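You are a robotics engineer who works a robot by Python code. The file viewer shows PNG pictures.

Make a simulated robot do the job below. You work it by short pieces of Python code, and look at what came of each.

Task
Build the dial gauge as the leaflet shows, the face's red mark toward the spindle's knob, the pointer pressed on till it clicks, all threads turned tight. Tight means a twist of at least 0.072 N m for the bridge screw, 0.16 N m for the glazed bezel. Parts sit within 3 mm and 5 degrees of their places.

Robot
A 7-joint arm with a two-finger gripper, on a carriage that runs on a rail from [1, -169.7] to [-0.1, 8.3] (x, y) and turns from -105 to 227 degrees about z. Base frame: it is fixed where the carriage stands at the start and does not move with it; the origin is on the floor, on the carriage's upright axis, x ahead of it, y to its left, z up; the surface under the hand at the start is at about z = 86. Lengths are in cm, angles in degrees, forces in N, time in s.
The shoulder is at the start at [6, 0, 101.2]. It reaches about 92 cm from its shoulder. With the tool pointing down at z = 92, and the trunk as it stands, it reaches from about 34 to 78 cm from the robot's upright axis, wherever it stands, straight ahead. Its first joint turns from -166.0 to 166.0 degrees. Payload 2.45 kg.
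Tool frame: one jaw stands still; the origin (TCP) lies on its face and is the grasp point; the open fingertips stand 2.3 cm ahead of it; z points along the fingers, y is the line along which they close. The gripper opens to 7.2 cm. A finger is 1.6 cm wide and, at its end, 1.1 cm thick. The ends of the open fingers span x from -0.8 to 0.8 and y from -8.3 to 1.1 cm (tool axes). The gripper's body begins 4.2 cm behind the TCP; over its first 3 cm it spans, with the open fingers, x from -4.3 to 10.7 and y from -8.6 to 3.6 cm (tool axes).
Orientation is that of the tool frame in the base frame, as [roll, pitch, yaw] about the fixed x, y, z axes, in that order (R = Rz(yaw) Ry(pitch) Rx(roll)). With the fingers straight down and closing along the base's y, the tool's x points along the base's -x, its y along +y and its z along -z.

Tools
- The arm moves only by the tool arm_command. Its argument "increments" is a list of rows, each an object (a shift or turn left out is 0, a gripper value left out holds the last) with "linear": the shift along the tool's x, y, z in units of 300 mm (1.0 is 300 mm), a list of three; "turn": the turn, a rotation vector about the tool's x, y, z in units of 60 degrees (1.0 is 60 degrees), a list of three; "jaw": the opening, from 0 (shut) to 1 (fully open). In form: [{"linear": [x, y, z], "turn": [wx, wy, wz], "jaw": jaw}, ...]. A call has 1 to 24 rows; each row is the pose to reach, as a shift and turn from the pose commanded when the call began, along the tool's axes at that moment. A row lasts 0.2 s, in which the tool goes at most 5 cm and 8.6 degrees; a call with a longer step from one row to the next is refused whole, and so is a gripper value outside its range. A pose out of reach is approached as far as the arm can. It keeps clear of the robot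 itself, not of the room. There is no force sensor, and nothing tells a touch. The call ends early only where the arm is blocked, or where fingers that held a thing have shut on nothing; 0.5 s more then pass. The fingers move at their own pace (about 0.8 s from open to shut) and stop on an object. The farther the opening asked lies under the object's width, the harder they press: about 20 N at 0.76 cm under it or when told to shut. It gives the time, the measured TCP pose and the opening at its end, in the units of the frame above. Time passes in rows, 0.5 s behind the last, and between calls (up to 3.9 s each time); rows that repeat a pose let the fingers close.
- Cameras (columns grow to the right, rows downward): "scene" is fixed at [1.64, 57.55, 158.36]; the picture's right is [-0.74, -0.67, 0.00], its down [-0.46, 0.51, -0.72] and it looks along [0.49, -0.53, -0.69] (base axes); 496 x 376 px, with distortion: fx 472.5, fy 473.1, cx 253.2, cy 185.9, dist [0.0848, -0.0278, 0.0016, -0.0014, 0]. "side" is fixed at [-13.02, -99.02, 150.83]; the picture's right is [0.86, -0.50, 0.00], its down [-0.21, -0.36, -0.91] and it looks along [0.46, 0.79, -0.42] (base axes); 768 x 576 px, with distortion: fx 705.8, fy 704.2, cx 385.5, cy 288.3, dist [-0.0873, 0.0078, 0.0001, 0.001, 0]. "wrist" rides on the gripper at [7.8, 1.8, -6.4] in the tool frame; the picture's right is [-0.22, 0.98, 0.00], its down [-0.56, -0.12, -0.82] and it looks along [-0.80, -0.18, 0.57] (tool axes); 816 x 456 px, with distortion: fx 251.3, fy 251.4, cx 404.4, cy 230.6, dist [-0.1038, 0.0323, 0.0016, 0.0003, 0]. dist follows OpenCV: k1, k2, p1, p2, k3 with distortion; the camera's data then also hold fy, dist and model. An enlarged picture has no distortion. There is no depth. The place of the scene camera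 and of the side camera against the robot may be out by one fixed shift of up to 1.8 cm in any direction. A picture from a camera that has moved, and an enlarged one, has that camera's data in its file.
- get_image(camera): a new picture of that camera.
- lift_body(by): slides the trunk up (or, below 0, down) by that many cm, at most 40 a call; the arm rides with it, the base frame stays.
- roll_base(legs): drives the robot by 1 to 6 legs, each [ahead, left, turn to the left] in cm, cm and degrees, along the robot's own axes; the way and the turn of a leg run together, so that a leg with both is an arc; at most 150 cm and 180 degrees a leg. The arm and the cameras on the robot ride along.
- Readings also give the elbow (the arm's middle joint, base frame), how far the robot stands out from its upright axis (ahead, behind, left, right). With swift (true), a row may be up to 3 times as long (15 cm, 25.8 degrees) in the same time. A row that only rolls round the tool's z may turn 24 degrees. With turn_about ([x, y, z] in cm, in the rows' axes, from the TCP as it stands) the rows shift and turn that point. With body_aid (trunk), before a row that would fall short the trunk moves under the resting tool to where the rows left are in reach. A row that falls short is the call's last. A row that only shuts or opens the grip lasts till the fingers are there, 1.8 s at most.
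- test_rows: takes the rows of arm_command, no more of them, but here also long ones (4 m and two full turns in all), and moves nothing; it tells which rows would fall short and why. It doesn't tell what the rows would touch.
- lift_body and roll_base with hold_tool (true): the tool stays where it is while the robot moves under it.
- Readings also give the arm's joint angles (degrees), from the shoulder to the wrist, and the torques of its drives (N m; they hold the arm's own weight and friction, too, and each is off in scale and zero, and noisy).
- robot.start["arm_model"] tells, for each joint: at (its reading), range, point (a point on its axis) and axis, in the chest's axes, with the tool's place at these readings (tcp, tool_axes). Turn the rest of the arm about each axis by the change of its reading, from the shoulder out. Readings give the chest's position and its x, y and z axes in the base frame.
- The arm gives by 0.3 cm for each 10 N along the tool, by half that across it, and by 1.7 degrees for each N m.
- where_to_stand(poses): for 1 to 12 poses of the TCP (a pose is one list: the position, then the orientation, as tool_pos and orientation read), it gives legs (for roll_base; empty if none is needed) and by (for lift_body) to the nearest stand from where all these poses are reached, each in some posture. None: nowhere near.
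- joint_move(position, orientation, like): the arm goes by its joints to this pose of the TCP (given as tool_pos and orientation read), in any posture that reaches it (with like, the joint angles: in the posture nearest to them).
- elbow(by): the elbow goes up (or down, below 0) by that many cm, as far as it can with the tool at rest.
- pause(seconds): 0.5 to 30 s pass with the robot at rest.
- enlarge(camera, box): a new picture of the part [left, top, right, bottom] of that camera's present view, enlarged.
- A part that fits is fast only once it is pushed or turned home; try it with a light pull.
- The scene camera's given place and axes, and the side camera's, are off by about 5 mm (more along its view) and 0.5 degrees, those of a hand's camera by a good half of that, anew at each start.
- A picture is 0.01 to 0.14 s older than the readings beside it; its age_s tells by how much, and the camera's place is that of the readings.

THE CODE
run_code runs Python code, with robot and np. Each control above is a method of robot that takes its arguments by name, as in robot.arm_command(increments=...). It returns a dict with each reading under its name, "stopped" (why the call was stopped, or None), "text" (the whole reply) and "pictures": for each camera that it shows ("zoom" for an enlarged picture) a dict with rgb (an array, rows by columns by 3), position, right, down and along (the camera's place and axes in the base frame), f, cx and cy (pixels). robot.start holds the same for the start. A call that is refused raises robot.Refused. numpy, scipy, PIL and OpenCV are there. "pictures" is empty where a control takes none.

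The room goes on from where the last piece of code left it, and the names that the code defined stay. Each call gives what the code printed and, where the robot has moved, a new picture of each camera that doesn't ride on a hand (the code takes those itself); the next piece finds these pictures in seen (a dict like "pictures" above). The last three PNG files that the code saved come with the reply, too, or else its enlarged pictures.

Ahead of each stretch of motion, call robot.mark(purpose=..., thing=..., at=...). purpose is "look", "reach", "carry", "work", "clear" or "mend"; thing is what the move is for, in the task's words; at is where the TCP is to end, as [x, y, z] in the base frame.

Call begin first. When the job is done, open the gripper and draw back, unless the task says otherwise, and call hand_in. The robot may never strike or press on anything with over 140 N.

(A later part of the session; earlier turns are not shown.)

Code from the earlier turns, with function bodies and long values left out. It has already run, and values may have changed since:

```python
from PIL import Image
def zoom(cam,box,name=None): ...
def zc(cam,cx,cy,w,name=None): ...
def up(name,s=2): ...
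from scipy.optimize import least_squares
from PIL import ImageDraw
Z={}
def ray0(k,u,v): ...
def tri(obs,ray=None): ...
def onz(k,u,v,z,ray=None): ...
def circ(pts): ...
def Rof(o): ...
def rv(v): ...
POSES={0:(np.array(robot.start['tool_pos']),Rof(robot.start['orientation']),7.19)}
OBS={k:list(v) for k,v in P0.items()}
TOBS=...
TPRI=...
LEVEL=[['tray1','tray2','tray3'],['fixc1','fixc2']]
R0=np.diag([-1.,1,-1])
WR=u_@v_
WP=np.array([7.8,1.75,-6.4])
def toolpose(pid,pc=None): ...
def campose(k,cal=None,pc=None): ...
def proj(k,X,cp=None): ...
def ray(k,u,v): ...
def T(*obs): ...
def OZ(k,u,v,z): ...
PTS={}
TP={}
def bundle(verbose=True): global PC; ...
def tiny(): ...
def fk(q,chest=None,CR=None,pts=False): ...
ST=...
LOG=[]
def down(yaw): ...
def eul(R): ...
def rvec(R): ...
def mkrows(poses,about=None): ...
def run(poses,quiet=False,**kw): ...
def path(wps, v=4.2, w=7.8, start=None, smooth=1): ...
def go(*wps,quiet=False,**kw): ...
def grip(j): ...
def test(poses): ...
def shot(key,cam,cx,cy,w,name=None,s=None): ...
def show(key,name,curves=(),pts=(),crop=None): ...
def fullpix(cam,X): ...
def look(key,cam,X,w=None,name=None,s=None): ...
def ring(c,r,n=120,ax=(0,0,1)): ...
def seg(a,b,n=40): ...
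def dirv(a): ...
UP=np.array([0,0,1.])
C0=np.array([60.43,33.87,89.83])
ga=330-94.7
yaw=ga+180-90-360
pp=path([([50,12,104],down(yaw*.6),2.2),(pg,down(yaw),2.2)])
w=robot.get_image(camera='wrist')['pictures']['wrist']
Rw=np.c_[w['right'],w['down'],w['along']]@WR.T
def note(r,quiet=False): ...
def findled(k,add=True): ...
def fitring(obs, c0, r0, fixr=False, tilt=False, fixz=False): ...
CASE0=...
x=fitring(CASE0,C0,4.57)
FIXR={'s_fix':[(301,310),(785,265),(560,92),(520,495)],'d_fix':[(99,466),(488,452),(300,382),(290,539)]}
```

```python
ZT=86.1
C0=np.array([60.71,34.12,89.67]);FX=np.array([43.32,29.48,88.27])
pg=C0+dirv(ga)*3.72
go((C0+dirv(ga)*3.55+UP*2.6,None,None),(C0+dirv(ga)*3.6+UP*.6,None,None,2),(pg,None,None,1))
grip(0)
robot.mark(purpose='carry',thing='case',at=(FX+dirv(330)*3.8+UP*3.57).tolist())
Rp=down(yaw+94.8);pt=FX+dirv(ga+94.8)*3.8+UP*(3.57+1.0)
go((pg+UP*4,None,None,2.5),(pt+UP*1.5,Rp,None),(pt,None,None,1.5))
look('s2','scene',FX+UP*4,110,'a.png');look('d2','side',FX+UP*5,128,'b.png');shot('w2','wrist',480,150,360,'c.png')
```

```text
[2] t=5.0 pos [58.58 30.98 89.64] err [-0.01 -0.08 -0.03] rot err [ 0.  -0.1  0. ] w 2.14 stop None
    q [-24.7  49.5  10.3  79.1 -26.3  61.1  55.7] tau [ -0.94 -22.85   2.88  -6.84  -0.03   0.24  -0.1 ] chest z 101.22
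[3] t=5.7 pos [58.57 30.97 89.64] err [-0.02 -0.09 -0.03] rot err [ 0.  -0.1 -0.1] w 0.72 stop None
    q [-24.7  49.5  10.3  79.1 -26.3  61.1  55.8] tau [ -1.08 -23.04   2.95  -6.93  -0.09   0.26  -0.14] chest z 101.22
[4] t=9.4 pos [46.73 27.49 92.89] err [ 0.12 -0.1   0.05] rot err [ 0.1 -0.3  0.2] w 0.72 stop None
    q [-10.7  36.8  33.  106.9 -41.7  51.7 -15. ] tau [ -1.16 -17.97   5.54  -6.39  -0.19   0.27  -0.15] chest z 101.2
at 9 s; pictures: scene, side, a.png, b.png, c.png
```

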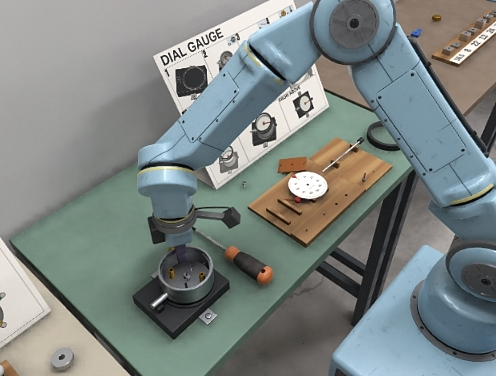

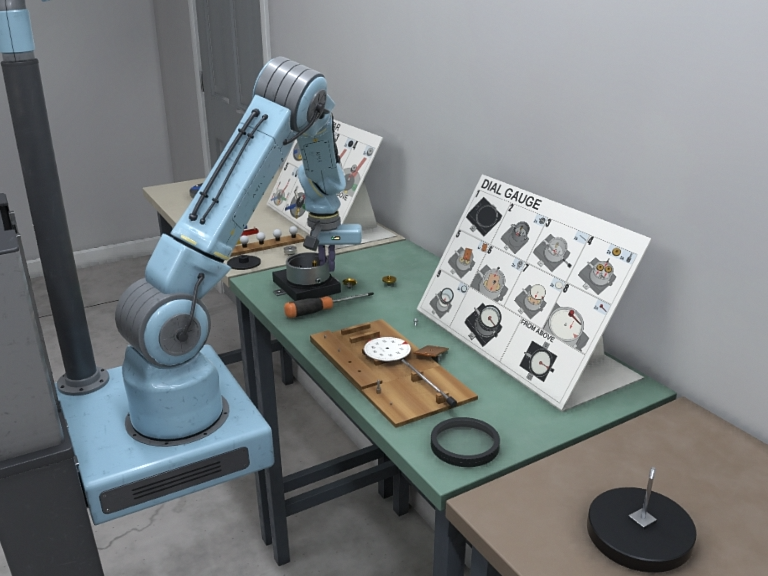

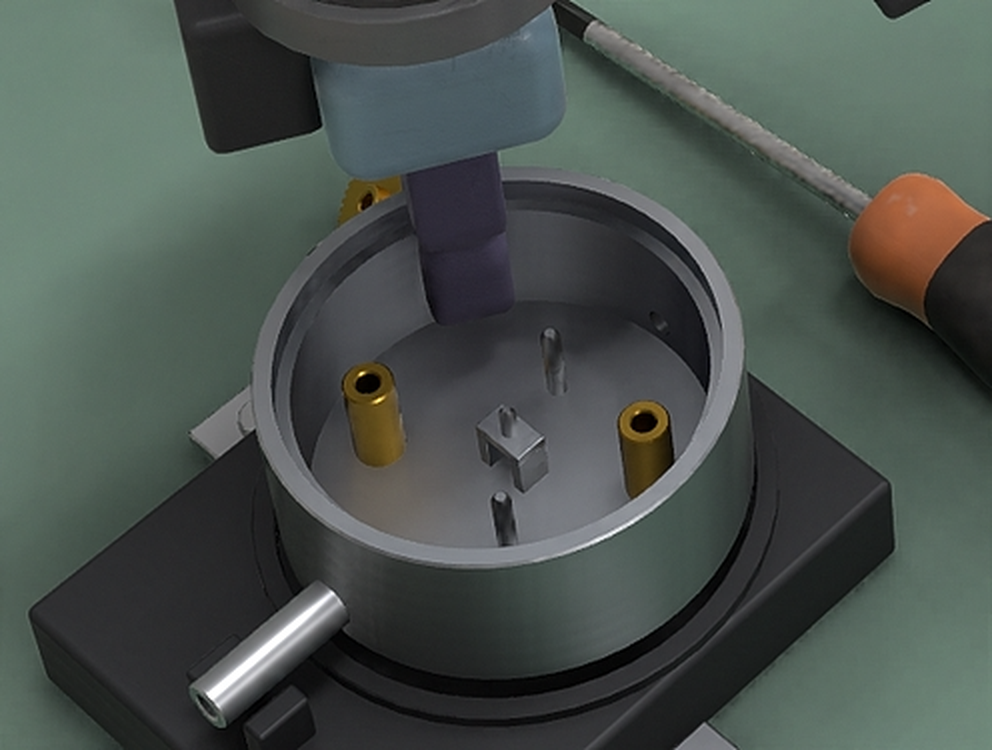

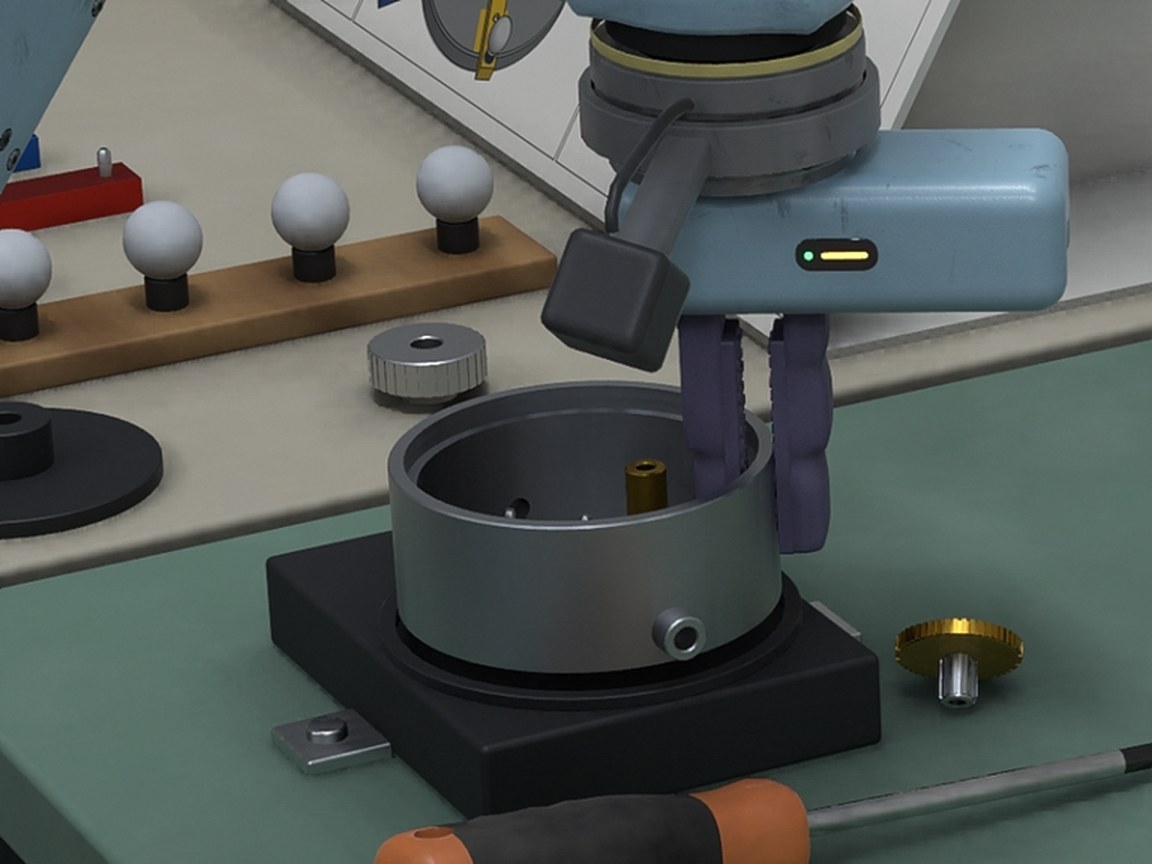

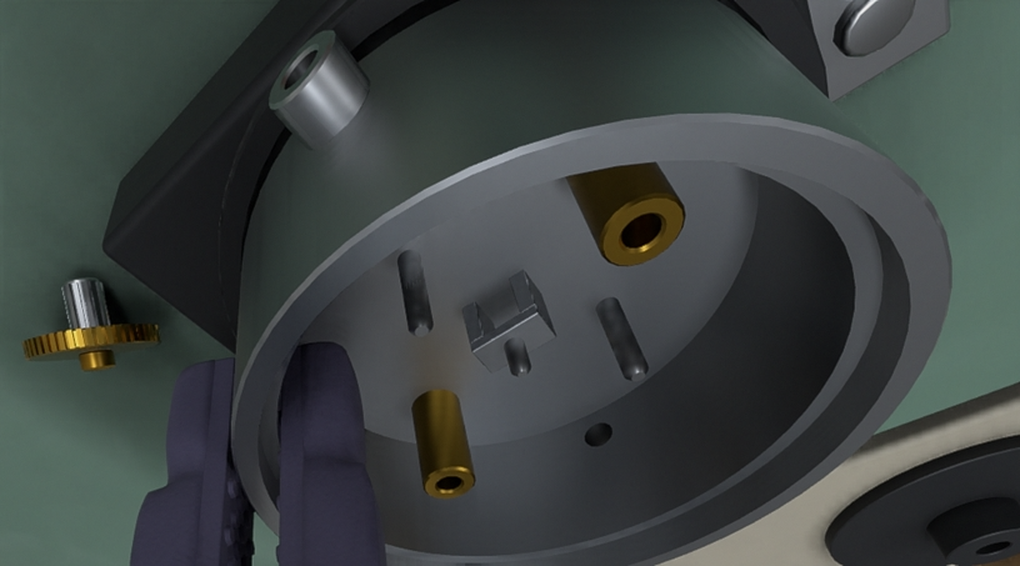

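```python
findled('d2',add=False)
x=fitring({'s2':[(251,380),(746,350),(520,167),(495,568),(304,499),(680,497)],'d2':[(388,465),(570,529),(600,380)]},FX+UP*4.57,4.58,tilt=True)
xb=fitring({'s2':[(500,679),(400,660),(700,593)],'d2':[(570,673),(450,659)]},FX+UP*1,4.58,fixr=True)
pa=T(('s2',644,419),('w2',641,231));pb=T(('s2',368,382),('d2',646,466),('w2',449,483));print(pa,pb,T(('s2',368,382),('d2',646,466)))
print('bush',T(('d2',686,637),('w2',302,66)),'hole',T(('d2',521,508),('w2',598,434)))
print('fork',np.mean([OZ('s_fix',*p,89.53) for p in [(211,469),(227,481),(276,443),(261,432),(268,521),(284,533),(333,494),(318,483)]],0))
print('stem end',OZ('s2',208,706,xb[2]+.76))
tiny()
```

```text
led d2 [808.05  255.401] pred [804.53  254.349]
ring [43.234 29.43  92.858  4.568 -0.028  0.   ] rms 0.033
ring [43.26  29.385 89.152  4.58  -0.     0.   ] rms 0.024
(array([41.006, 27.983, 91.552]), [0.015, 0.015]) (array([45.561, 30.907, 91.504]), [0.007, 0.036, 0.041]) (array([45.587, 30.898, 91.496]), [0.011, 0.011])
bush (array([43.343, 24.19 , 90.034]), [0.062, 0.062]) hole (array([43.226, 33.263, 90.071]), [0.041, 0.041])
fork [43.289 36.093 89.53 ]
stem end [43.25  36.978 89.912]
at 9 s; pictures: t.png
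```

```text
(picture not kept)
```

```python
p=ST['p']+[.05,.06,0]
go((p-UP*.2,None,None,.5),(p-UP*1.2,None,None,.4))
look('s3','scene',FX+UP*3,100,'a.png');look('d3','side',FX+UP*3,128)
CR_=FX+UP*3.57
show('s3','a.png',[ring(CR_,4.58)]);show('d3','b.png',[ring(CR_,4.58)],crop=(200,200,950,700))
```

```text
[5] t=10.3 pos [46.75 27.61 92.05] err [ 0.09 -0.04  0.41] rot err [ 0.1 -0.   0.1] w 0.72 stop None
    q [-11.   37.7  32.6 106.9 -41.8  50.8 -14.3] tau [ -2.04 -12.61   4.01  -3.78  -0.16   0.05  -0.11] chest z 101.23
at 10 s; pictures: scene, side, a.png, b.png
```

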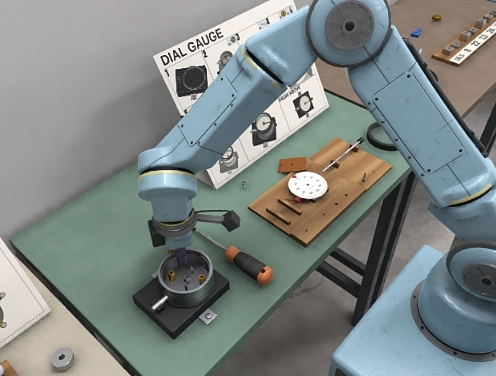

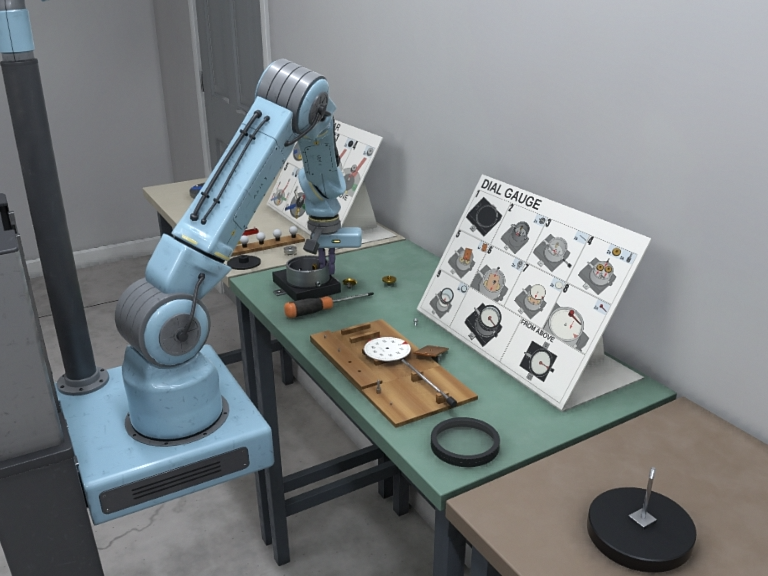

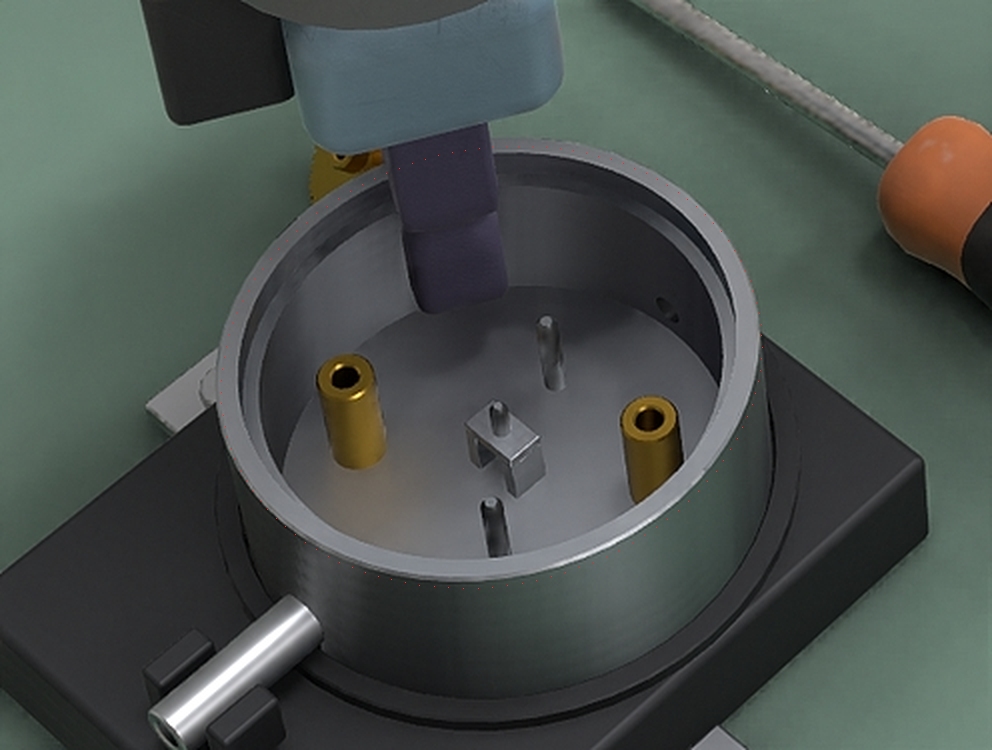

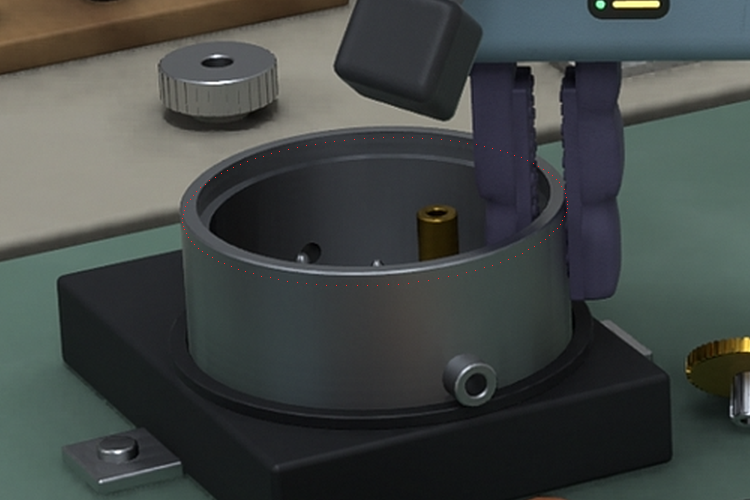

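```python
def crop(key,box,name,mag=3,curves=(),pts=(),grid=20):
    # box in display px of key; ticks labelled in the same px
    z=Z[key];s=z['s'];im=Image.fromarray(z['rgb']);W_,H_=int((box[2]-box[0])*mag),int((box[3]-box[1])*mag)
    im=im.transform((W_,H_),Image.EXTENT,[b/s for b in box],Image.BICUBIC);d=ImageDraw.Draw(im)
    m=lambda u,v:((u+.5-box[0])*mag-.5,(v+.5-box[1])*mag-.5)
    for c in curves:
        for u,v in proj(key,c): a,b=m(u,v);d.rectangle([a-.5,b-.5,a+.5,b+.5],fill=(255,40,40))
    for X in pts:
        u,v=m(*proj(key,X));d.line([u-6,v,u+6,v],fill=(0,255,0));d.line([u,v-6,u,v+6],fill=(0,255,0))
    if grid:
        for u in range(int(np.ceil(box[0]/grid))*grid,int(box[2]),grid): a,_=m(u,0);d.line([a,0,a,8],fill=(255,255,0));d.text((a+2,8),str(u),fill=(255,255,0))
        for v in range(int(np.ceil(box[1]/grid))*grid,int(box[3]),grid): _,b=m(0,v);d.line([0,b,8,b],fill=(255,255,0));d.text((10,b-5),str(v),fill=(255,255,0))
    if name: im.save(name)
    return im
def bright(im,g=.6): return Image.fromarray((255*(np.asarray(im)/255.)**g).astype(np.uint8))
def hcat(ims,name):
    o=Image.new('RGB',(sum(i.width for i in ims),max(i.height for i in ims)));x=0
    for i in ims:o.paste(i,(x,0));x+=i.width
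    o.save(name)
print('post',T(('s3',345,375),('d3',637,412)))
bright(crop('d_fix',(60,360,540,580),None,2.5,[ring([43.32,29.48,88.67],4.66),ring([43.32,29.48,88.42],4.66),ring([43.32,29.48,88.42],5.08)])).save('a.png')
bright(crop('d3',(360,500,840,680),None,2.5,[ring([43.32,29.48,88.67],4.66),ring([43.32,29.48,88.42],5.08)])).save('b.png')
```

```text
post (array([45.599, 30.971, 90.753]), [0.002, 0.002])
at 10 s; pictures: a.png, b.png
```

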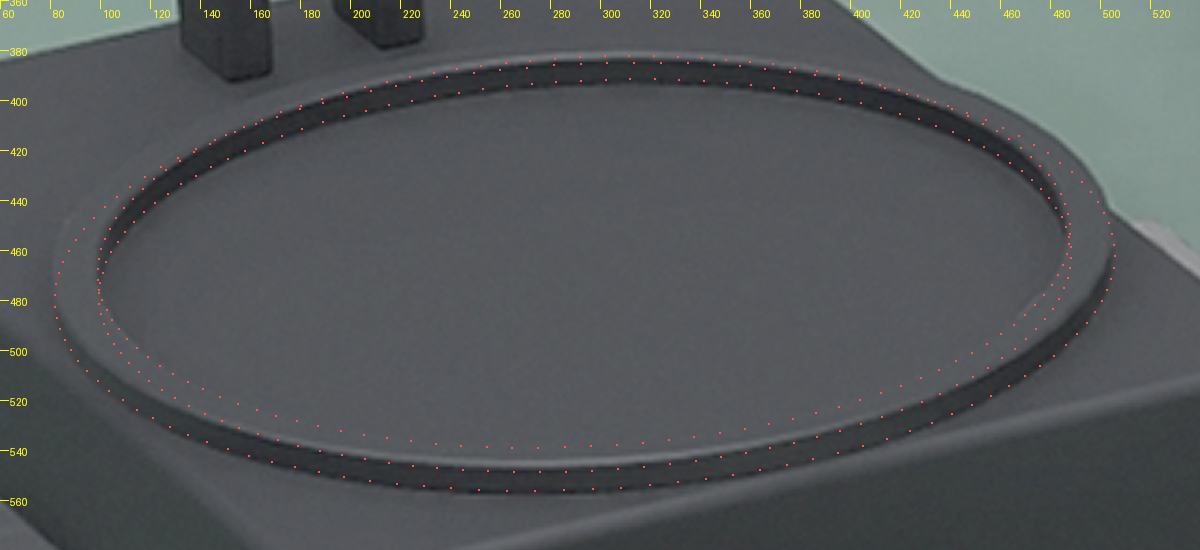

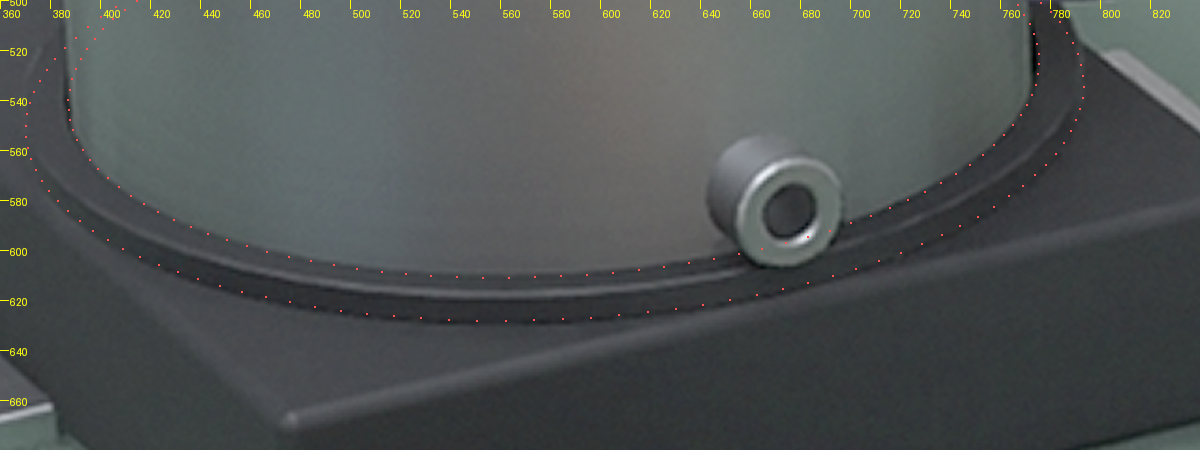

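```python
ZT=86.03
tip=T(('s_sp',106,456),('d_sp',349,17));print(tip)
a=crop('s_sp',(420,20,660,200),None,2.5);b=crop('d_sp',(600,250,840,430),None,2.5);hcat([a,b],'a.png')
shot('s_knob','scene',350,152,82)
print(OZ('d_sp',773,380,tip[0][2]),OZ('s_sp',548,94,tip[0][2]),OZ('s_sp',375,235,tip[0][2]),OZ('d_sp',560,197,tip[0][2]))
print(T(('s_sp',375,235),('d_sp',560,197)),T(('s_sp',477,154),('d_sp',654,274)))
print('block',T(('s_sp',463,104),('d_sp',728,286)))
```

```text
(array([43.008, -9.832, 88.22 ]), [0.004, 0.004])
[ 42.87  -25.376  88.22 ] [ 42.85  -24.079  88.22 ] [ 42.924 -18.278  88.22 ] [ 42.952 -17.96   88.22 ]
(array([ 42.841, -18.13 ,  88.353]), [0.006, 0.006]) (array([ 42.793, -21.448,  88.384]), [0.038, 0.038])
block (array([ 43.812, -22.523,  88.394]), [0.013, 0.013])
at 10 s; pictures: a.png
```

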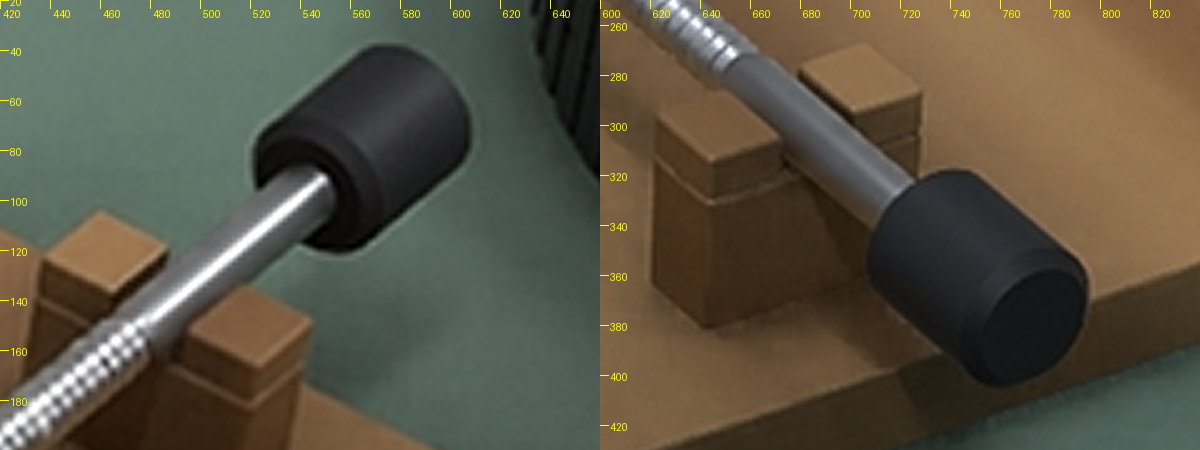

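```python
KN=np.array([42.86,-24.68,88.22]);Rs=down(89.45)
def tcp_for(X,R,off): return np.array(X,float)-R@np.array(off,float)   # TCP that puts tool point off at X
p=ST['p'].copy()
robot.mark(purpose='clear',thing='case',at=(p+UP*5).tolist())
run([(p+UP*.3,ST['R'],2.2),(p+UP*.35,ST['R'],2.2)]+path([(p-dirv(330)*.3+UP*1.2,None,2.2,1.5),(p-dirv(330)*.3+UP*4.5,None,2.4,3)],start=(p+UP*.35,ST['R'],2.2)))
pg=tcp_for(KN,Rs,[0,-1.1,1.7])
robot.mark(purpose='reach',thing='spindle',at=tcp_for(KN,Rs,[0,-.68,1.7]).tolist())
go(([44,0,98],down(78),2.4),(pg+UP*5+[0,2,0],Rs,2.4),(pg+UP*2,Rs,2.4,2.5))
look('s4','scene',KN+UP*4,100,'a.png');look('d4','side',KN+UP*4,150,'b.png');look('w4','wrist',KN+[0,2,0],260,'c.png')
```

```text
[6] t=11.9 pos [46.36 27.77 96.18] err [-0.04 -0.03  0.04] rot err [ 0.  -0.1  0.1] w 2.5 stop None
    q [ -8.8  34.1  36.  105.5 -41.2  56.9 -17.7] tau [ -0.81 -16.25   4.85  -6.36  -0.1    0.2   -0.18] chest z 101.19
[7] t=15.3 pos [ 41.64 -24.6   91.93] err [-0.12  0.07  0.01] rot err [ 0.   0.4 -0. ] w 2.5 stop None
    q [  61.9   33.    35.8  118.8  -42.8   44.2 -106. ] tau [ -1.34 -15.27   4.46  -5.22  -0.13   0.04  -0.06] chest z 101.32
at 15 s; pictures: scene, side, a.png, b.png, c.png
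```

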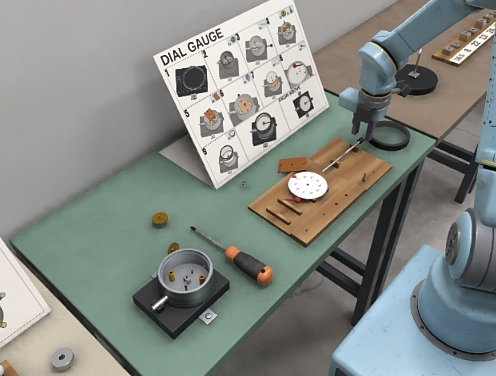

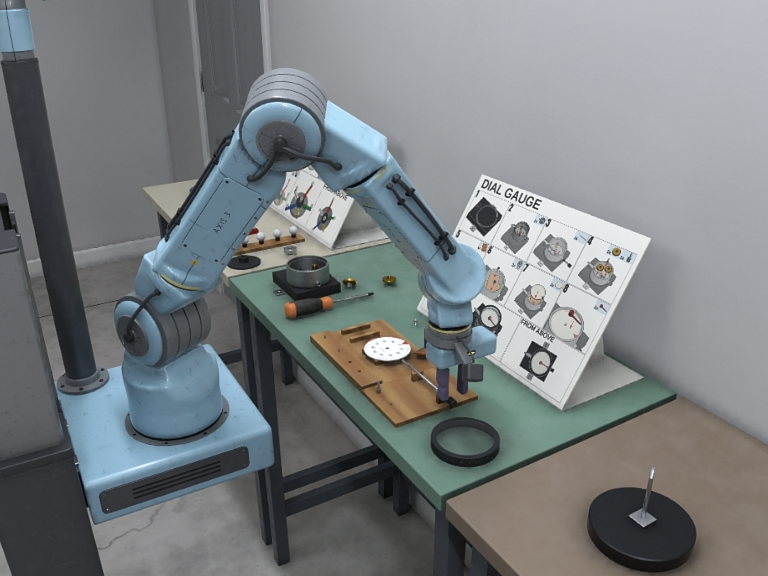

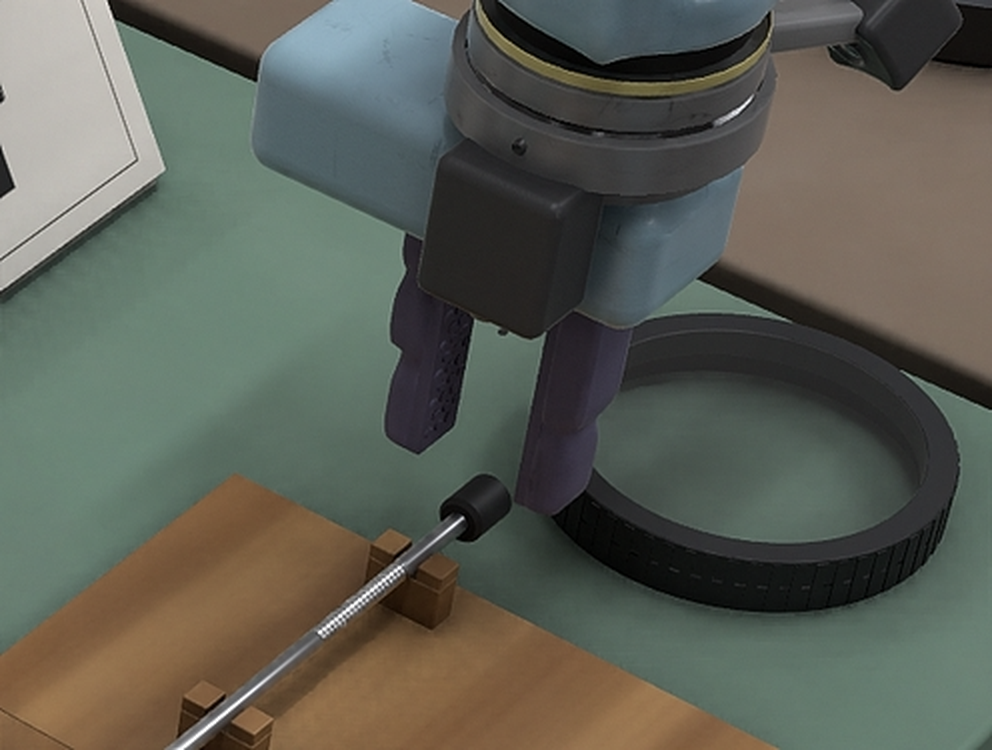

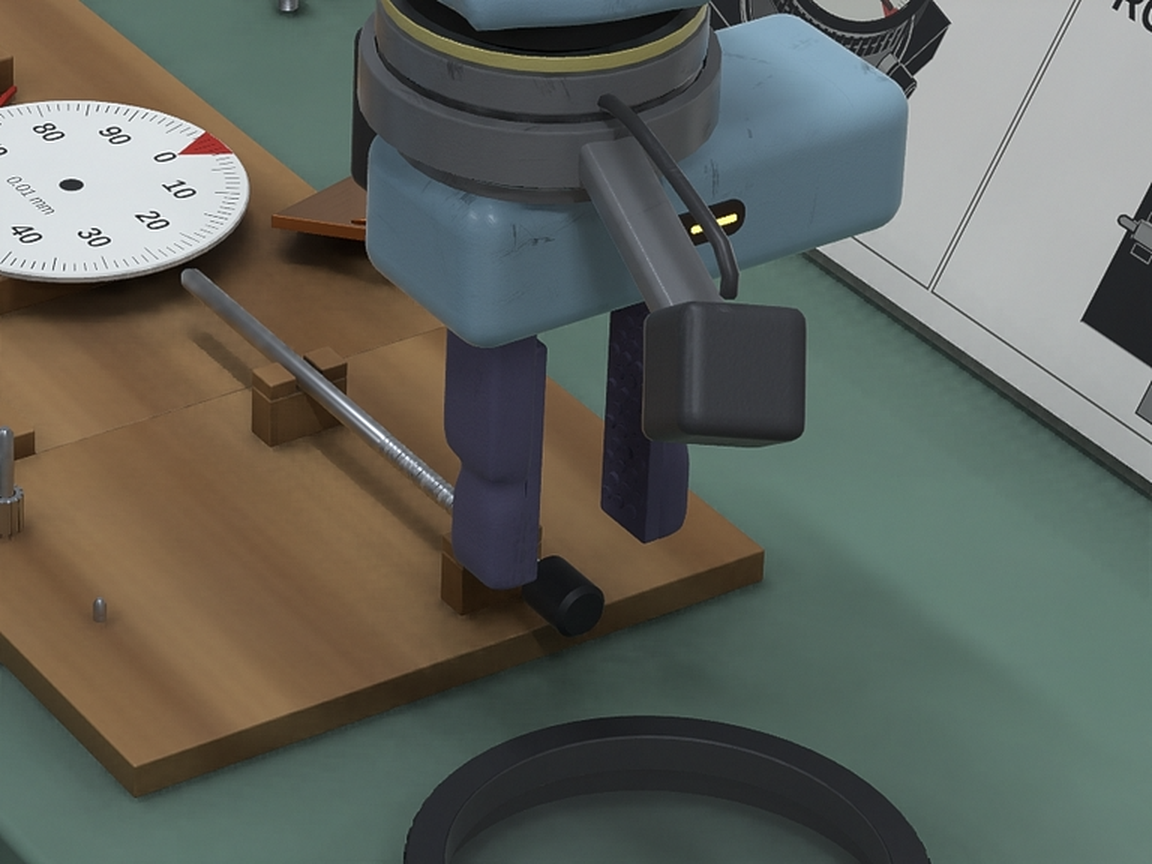

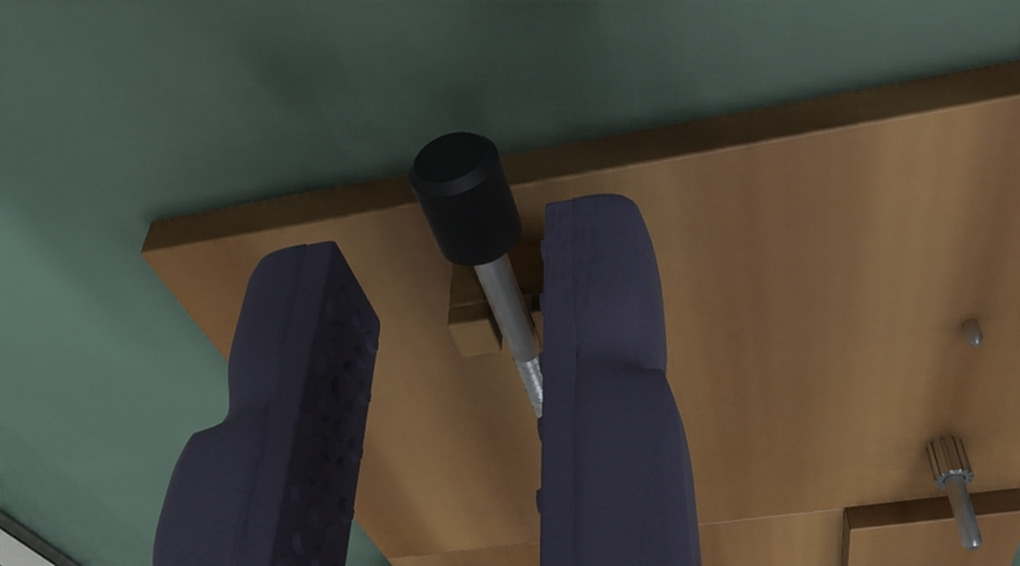

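```python
OBS['tray2']+=[('w4',142,254)];OBS['pin']+=[('w4',973,543)]
TOBS['f+']+=[('w4',546,204),('d4',538,580)];TOBS['f-']+=[('s4',515,503)]
SP,SR=.06,.12
bundle()
KE=T(('d_sp',773,380),('w4',455,157));print(KE)
e=KE[0];a=crop('w4',(380,110,560,290),None,2.5,[ring(e+[0,.15,0],.65,60,(0,1,0)),ring(e+[0,1.3,0],.65,60,(0,1,0))])
b=crop('s_sp',(480,20,660,200),None,2.5,[ring(e+[0,.15,0],.65,60,(0,1,0)),ring(e+[0,1.3,0],.65,60,(0,1,0))]);hcat([a,b],'c.png')
look('s5','scene',FX+UP*2.5,82,'a.png');look('d5','side',FX+UP*3,128);crop('d5',(340,300,820,640),'b.png',2.2)
```

```text
res pin d_sp [2.167 0.011]
  res postA s1 [-0.779  1.926]
  res postB s1 [-1.309  1.62 ]
  res f+ d_grip [-2.111  1.275]
cost 41.9 n 104
scene [ 0.727 -0.133 -0.714  0.035 -0.142 -0.012]
side [ 0.647 -0.04  -0.767  0.045 -0.014 -0.135]
wrist [ 0.103  0.065  0.252 -0.197 -0.17  -0.278]
 pose 0 [ 0.04   0.047 -0.002 -0.095  0.034  0.005]
 pose 1 [-0.006 -0.012  0.036 -0.008  0.033  0.052]
 pose 7 [-0.036 -0.032 -0.032  0.116  0.175 -0.03 ]
{'led': [2.29, -1.84, -5.83], 'f+': [0.75, 0.06, 2.3], 'f-': [-0.79, 0.11, 2.31], 'm+': [0.77, -7.25, 2.29], 'm-': [-0.74, -7.25, 2.29]}
(array([ 42.853, -25.437,  88.371]), [0.021, 0.021])
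at 15 s; pictures: c.png, a.png, b.png
```

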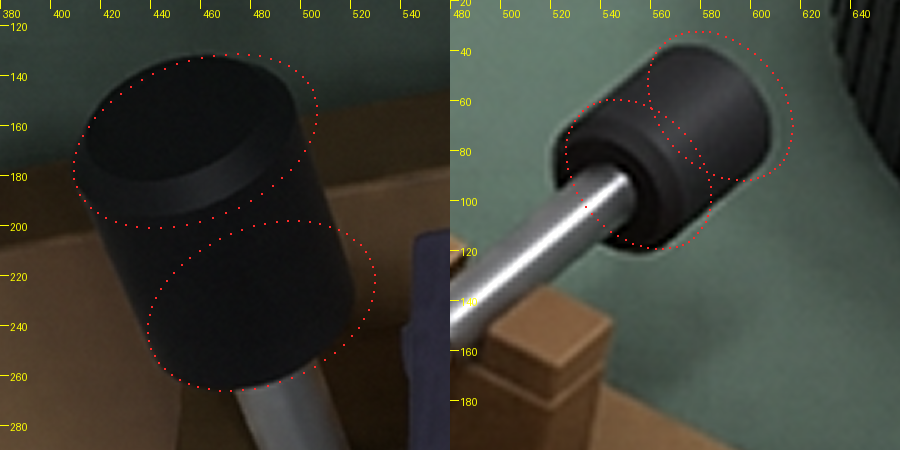

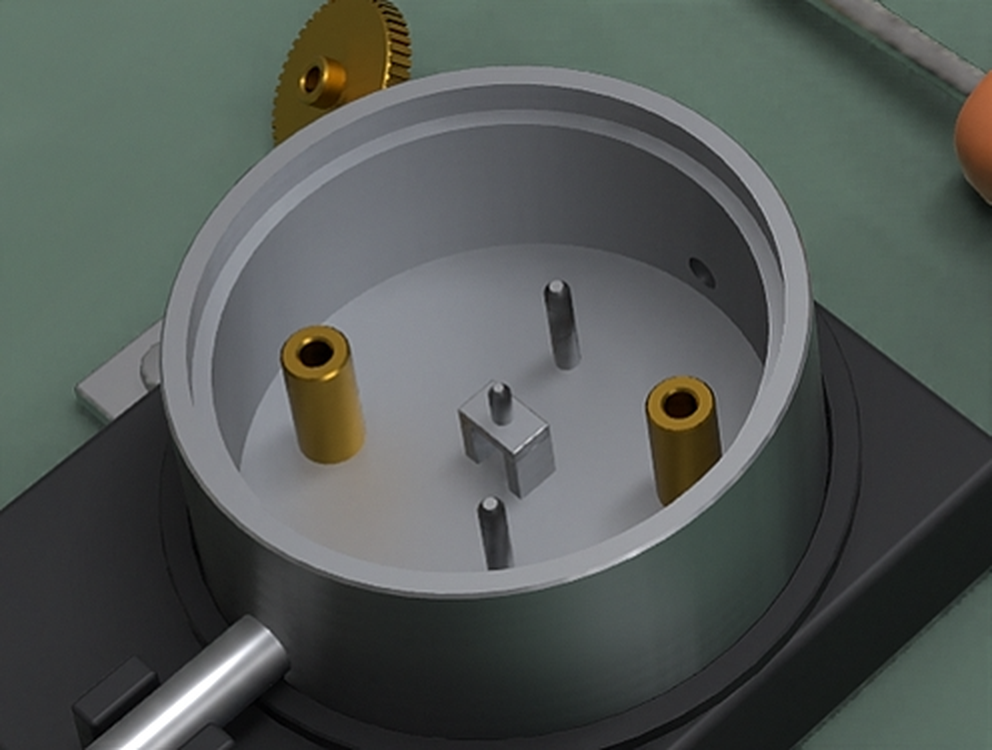

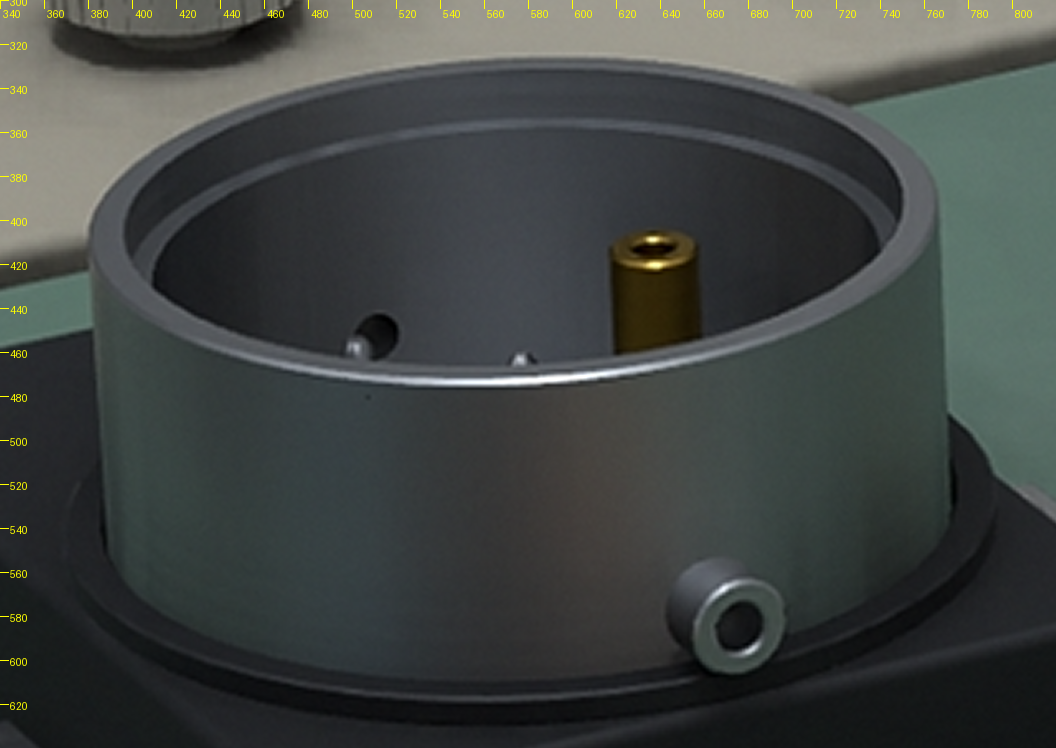

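```python
_note=note
def note(r,quiet=False):
    _note(r,quiet);L=LOG[-1];POSES[ST['pid']]=(L['pm'],L['Rm'],L['w'])
POSES[0]=(np.array(robot.start['tool_pos']),Rof(robot.start['orientation']),7.19)
for L in LOG: POSES[L['pid']]=(L['pm'],L['Rm'],L['w'])
findled('d2');SP,SR=.04,.08
OBS['tray1b']=[('s_br',165,657),('d_face',505,220)];del OBS['tray1b']
bundle()
def casegeo():
    g={}
    g['postB']=T(('s5',316,352),('d5',636.3,412))[0];g['postA']=OZ('s5',680,403,g['postB'][2])
    g['pinC']=T(('s5',499.5,388),('d5',576.5,462))[0];g['pin1']=T(('s5',490,504),('d5',501,456.5))[0];g['pin2']=OZ('s5',557,287,g['pin1'][2])
    g['rim']=fitring({'s5':[(161,350),(812,305),(510,65),(465,597)],'d5':[(379.5,412),(766,392),(585,325.5),(560,474.5)]},FX+UP*3.8,4.58)[:3]
    zs=g['postB'][2]-(PTS['postB'][2]-PTS['bush'][2])
    g['hin']=OZ('s5',702.5,273,zs);g['hfar']=OZ('d5',510.5,452,zs);g['bush']=OZ('d5',675.3,583.5,zs)
    for k in g: print(k,g[k])
    return g
G=casegeo()
tip=T(('s_sp',106,456),('d_sp',349,17))[0];print(tip,T(('d_sp',773,380),('w4',455,157)),OZ('d_sp',773,380,tip[2]),OZ('s_sp',548,94,tip[2]))
tiny()
```

```text
led d2 [808.05  255.401] pred [810.253 253.915]
  res pin d_sp [ 2.08  -0.038]
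  res postA s1 [-0.807  1.95 ]
  res postB s1 [-1.32   1.593]
  res f+ d_grip [-2.049  1.524]
  res f+ d4 [-1.834 -1.292]
cost 42.1 n 106
scene [ 0.826  0.046 -0.596  0.036 -0.089 -0.133]
side [ 0.419  0.052 -0.666  0.057  0.043 -0.25 ]
wrist [ 0.095  0.099  0.22  -0.19  -0.042 -0.196]
 pose 0 [ 0.011  0.05  -0.008  0.011  0.032 -0.014]
 pose 1 [ 0.005 -0.015  0.015 -0.008  0.017  0.023]
 pose 4 [-0.025  0.012  0.001 -0.005 -0.01  -0.004]
 pose 7 [ 0.008 -0.046 -0.006  0.047  0.033 -0.01 ]
{'led': [2.27, -1.81, -5.84], 'f+': [0.75, 0.08, 2.3], 'f-': [-0.78, 0.13, 2.31], 'm+': [0.78, -7.24, 2.29], 'm-': [-0.73, -7.25, 2.3]}
ring [43.334 29.585 92.158  4.588 -0.    -0.   ] rms 0.008
postB [45.605 31.029 90.788]
postA [41.074 28.138 90.788]
pinC [43.339 29.572 90.506]
pin1 [41.995 30.967 90.434]
pin2 [44.097 27.778 90.434]
rim [43.334 29.585 92.158]
hin [43.38  25.656 89.303]
hfar [43.319 33.546 89.303]
bush [43.42  24.378 89.303]
[42.996 -9.766 88.283] (array([ 42.748, -25.388,  88.39 ]), [0.025, 0.025]) [ 42.85  -25.29   88.283] [ 42.83  -24.026  88.283]
at 15 s; pictures: t.png
```

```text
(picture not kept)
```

```python
KN=np.array([42.83,-24.75,88.3])
pg=tcp_for(KN,Rs,[0,-.62,1.7])
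go((pg+[-.3,0,.3],None,None,1.5),(pg,None,None,.6))
grip(0)
Rs2=down(90.4);L_=KN[1]*-1-9.77
tipT=np.array([-L_,-.6,1.7])
pt=tcp_for(G['bush']+[0,-.7,0],Rs2,tipT)
robot.mark(purpose='carry',thing='spindle',at=pt.tolist())
go((pg+UP*4.5,None,None,2.5),(pt+[0,-4,3.5],Rs2,None),(pt+[0,-.8,.1],None,None,2),(pt,None,None,1))
look('s6','scene',G['bush']+[0,-4,0],100,'a.png');look('d6','side',G['bush']+[0,-7,1],128,'b.png');shot('w6','wrist',400,220,240,'c.png')
```

```text
[8] t=16.1 pos [ 42.18 -24.71  90.04] err [-0.03  0.03  0.04] rot err [ 0.   0.4 -0.1] w 2.5 stop None
    q [  61.    35.6   35.3  118.6  -45.6   42.5 -102.4] tau [ -1.01 -16.03   4.81  -5.02  -0.12   0.01  -0.13] chest z 101.14
[9] t=16.9 pos [ 42.2  -24.7   90.05] err [-0.01  0.04  0.05] rot err [ 0.   0.3 -0.1] w 1.07 stop None
    q [  61.    35.6   35.3  118.6  -45.6   42.4 -102.4] tau [ -0.76 -15.6    4.98  -4.77  -0.03   0.25  -0.19] chest z 101.14
[10] t=20.0 pos [42.89  8.63 90.98] err [-0.03 -0.06 -0.02] rot err [ 0.1 -0.1 -0. ] w 1.07 stop None
    q [ 17.1  29.2  37.7 129.7 -44.4  36.2 -51.8] tau [ -0.31 -13.55   4.59  -4.64  -0.02   0.21  -0.22] chest z 101.2
at 20 s; pictures: scene, side, a.png, b.png, c.png
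```

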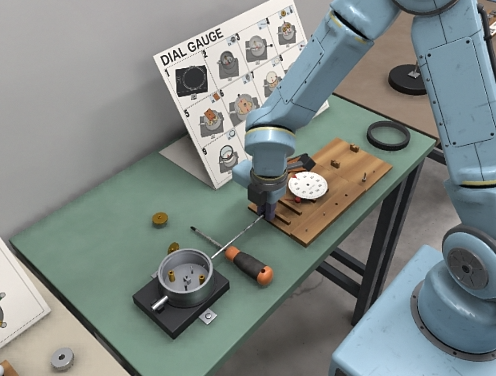

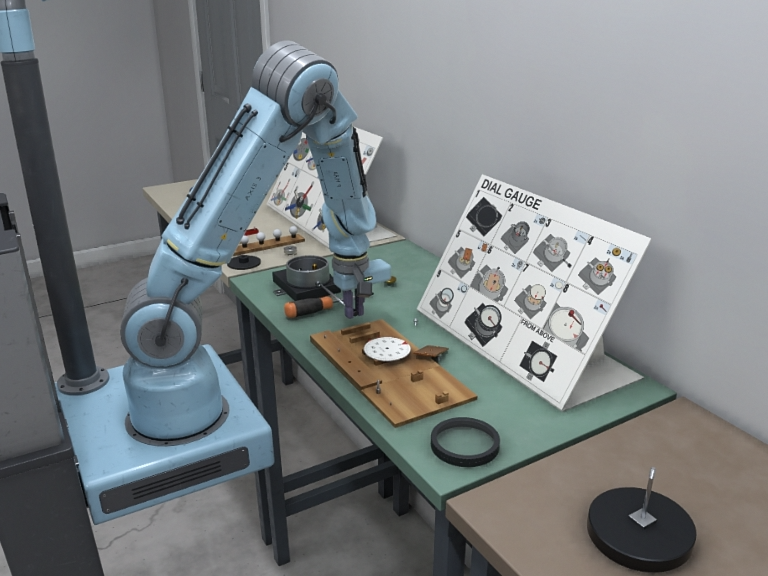

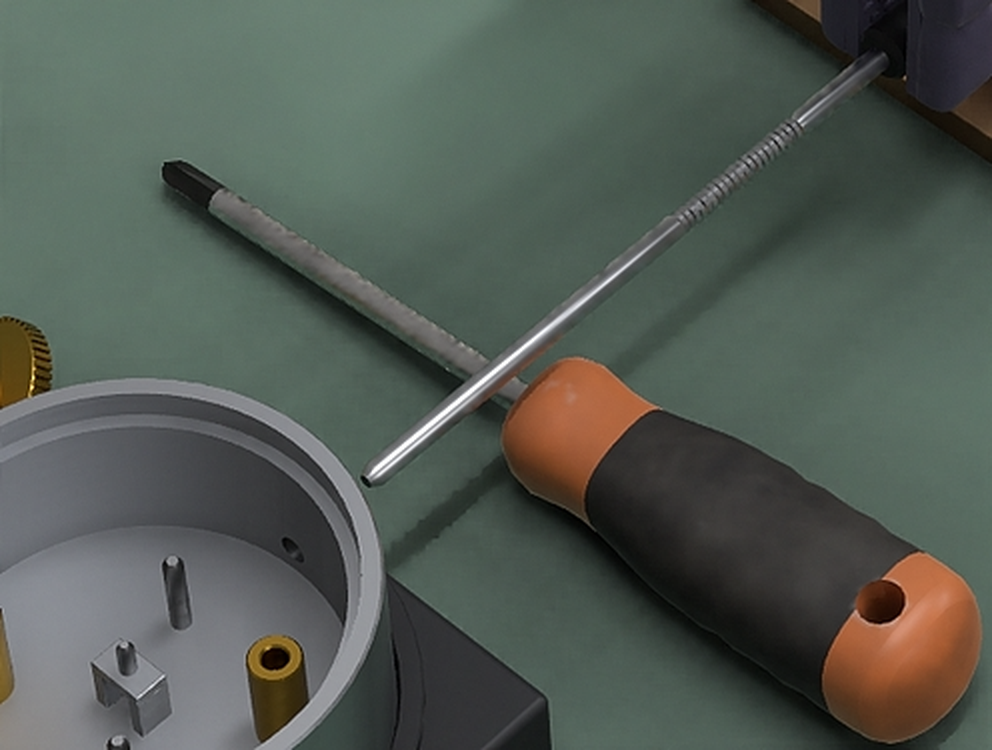

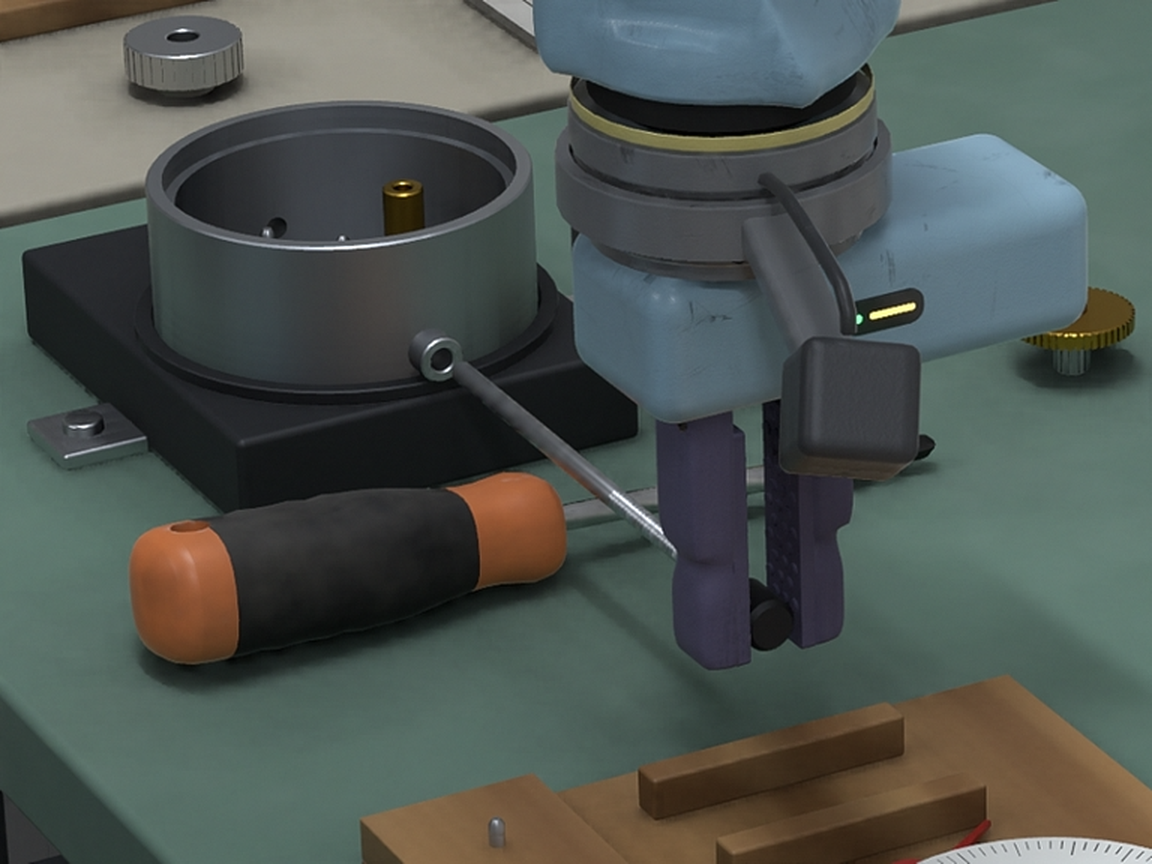

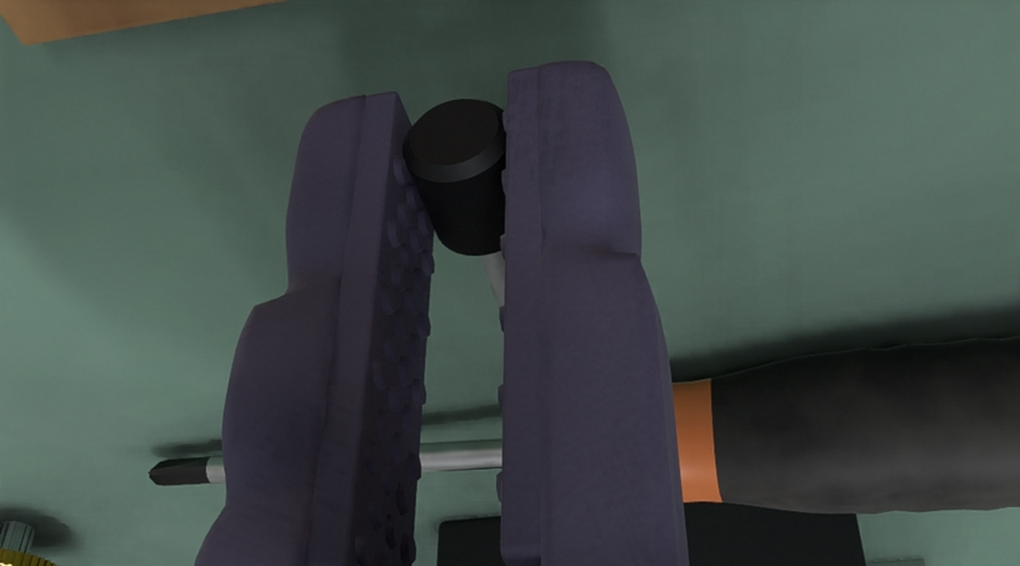

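```python
def line3(o1,o2):
    ns=[];ds=[]
    for k,a,b in (o1,o2):
        p,d1=ray(k,*a);_,d2=ray(k,*b);n=np.cross(d1,d2);n/=np.linalg.norm(n);ns.append(n);ds.append(n@p)
    d=np.cross(*ns);d/=np.linalg.norm(d)
    return (lambda i,val:np.linalg.solve(np.array(ns+[np.eye(3)[i]]),ds+[val])),d
print('tip',T(('s6',366,481),('d6',457,366)))
f,d=line3(('s6',(366,481),(882,59)),('d6',(462,370),(771,626)));print(d,f(1,24.38),f(1,8))
sdt=T(('s_sd',50,80),('d_fix',881,597));print('sd tip',sdt)
f2,d2=line3(('s_sd',(97,109),(372,286)),('d_fix',(828,607),(512,670)));print(d2,f2(0,53.5),f2(0,43.5),f2(0,33.5))
a=f2(0,53.5);u=-d2*np.sign(d2[0])
prof=[(10.3,.9),(11,1.22),(12.3,1.2),(14.5,1.55),(17,1.5),(18.3,1.5),(19.3,1.5),(20,1.1)]
cs=[ring(a+u*s,r,60,u) for s,r in prof]
show('s_sd','a.png',cs);crop('d_fix',(60,570,900,840),'b.png',1.4,cs,grid=50)
hcat([crop('d6',(400,320,520,420),None,5),crop('s6',(330,420,430,520),None,5)],'c.png')
```

```text
tip (array([43.499, 23.714, 89.344]), [0.008, 0.008])
[-0.015 -1.     0.012] [43.456 24.38  89.41 ] [43.218  8.    89.604]
sd tip (array([53.908, 19.544, 86.533]), [0.021, 0.021])
[ 0.998  0.03  -0.061] [53.5   19.532 86.585] [43.5   19.232 87.199] [33.5   18.931 87.813]
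at 20 s; pictures: a.png, b.png, c.png
```

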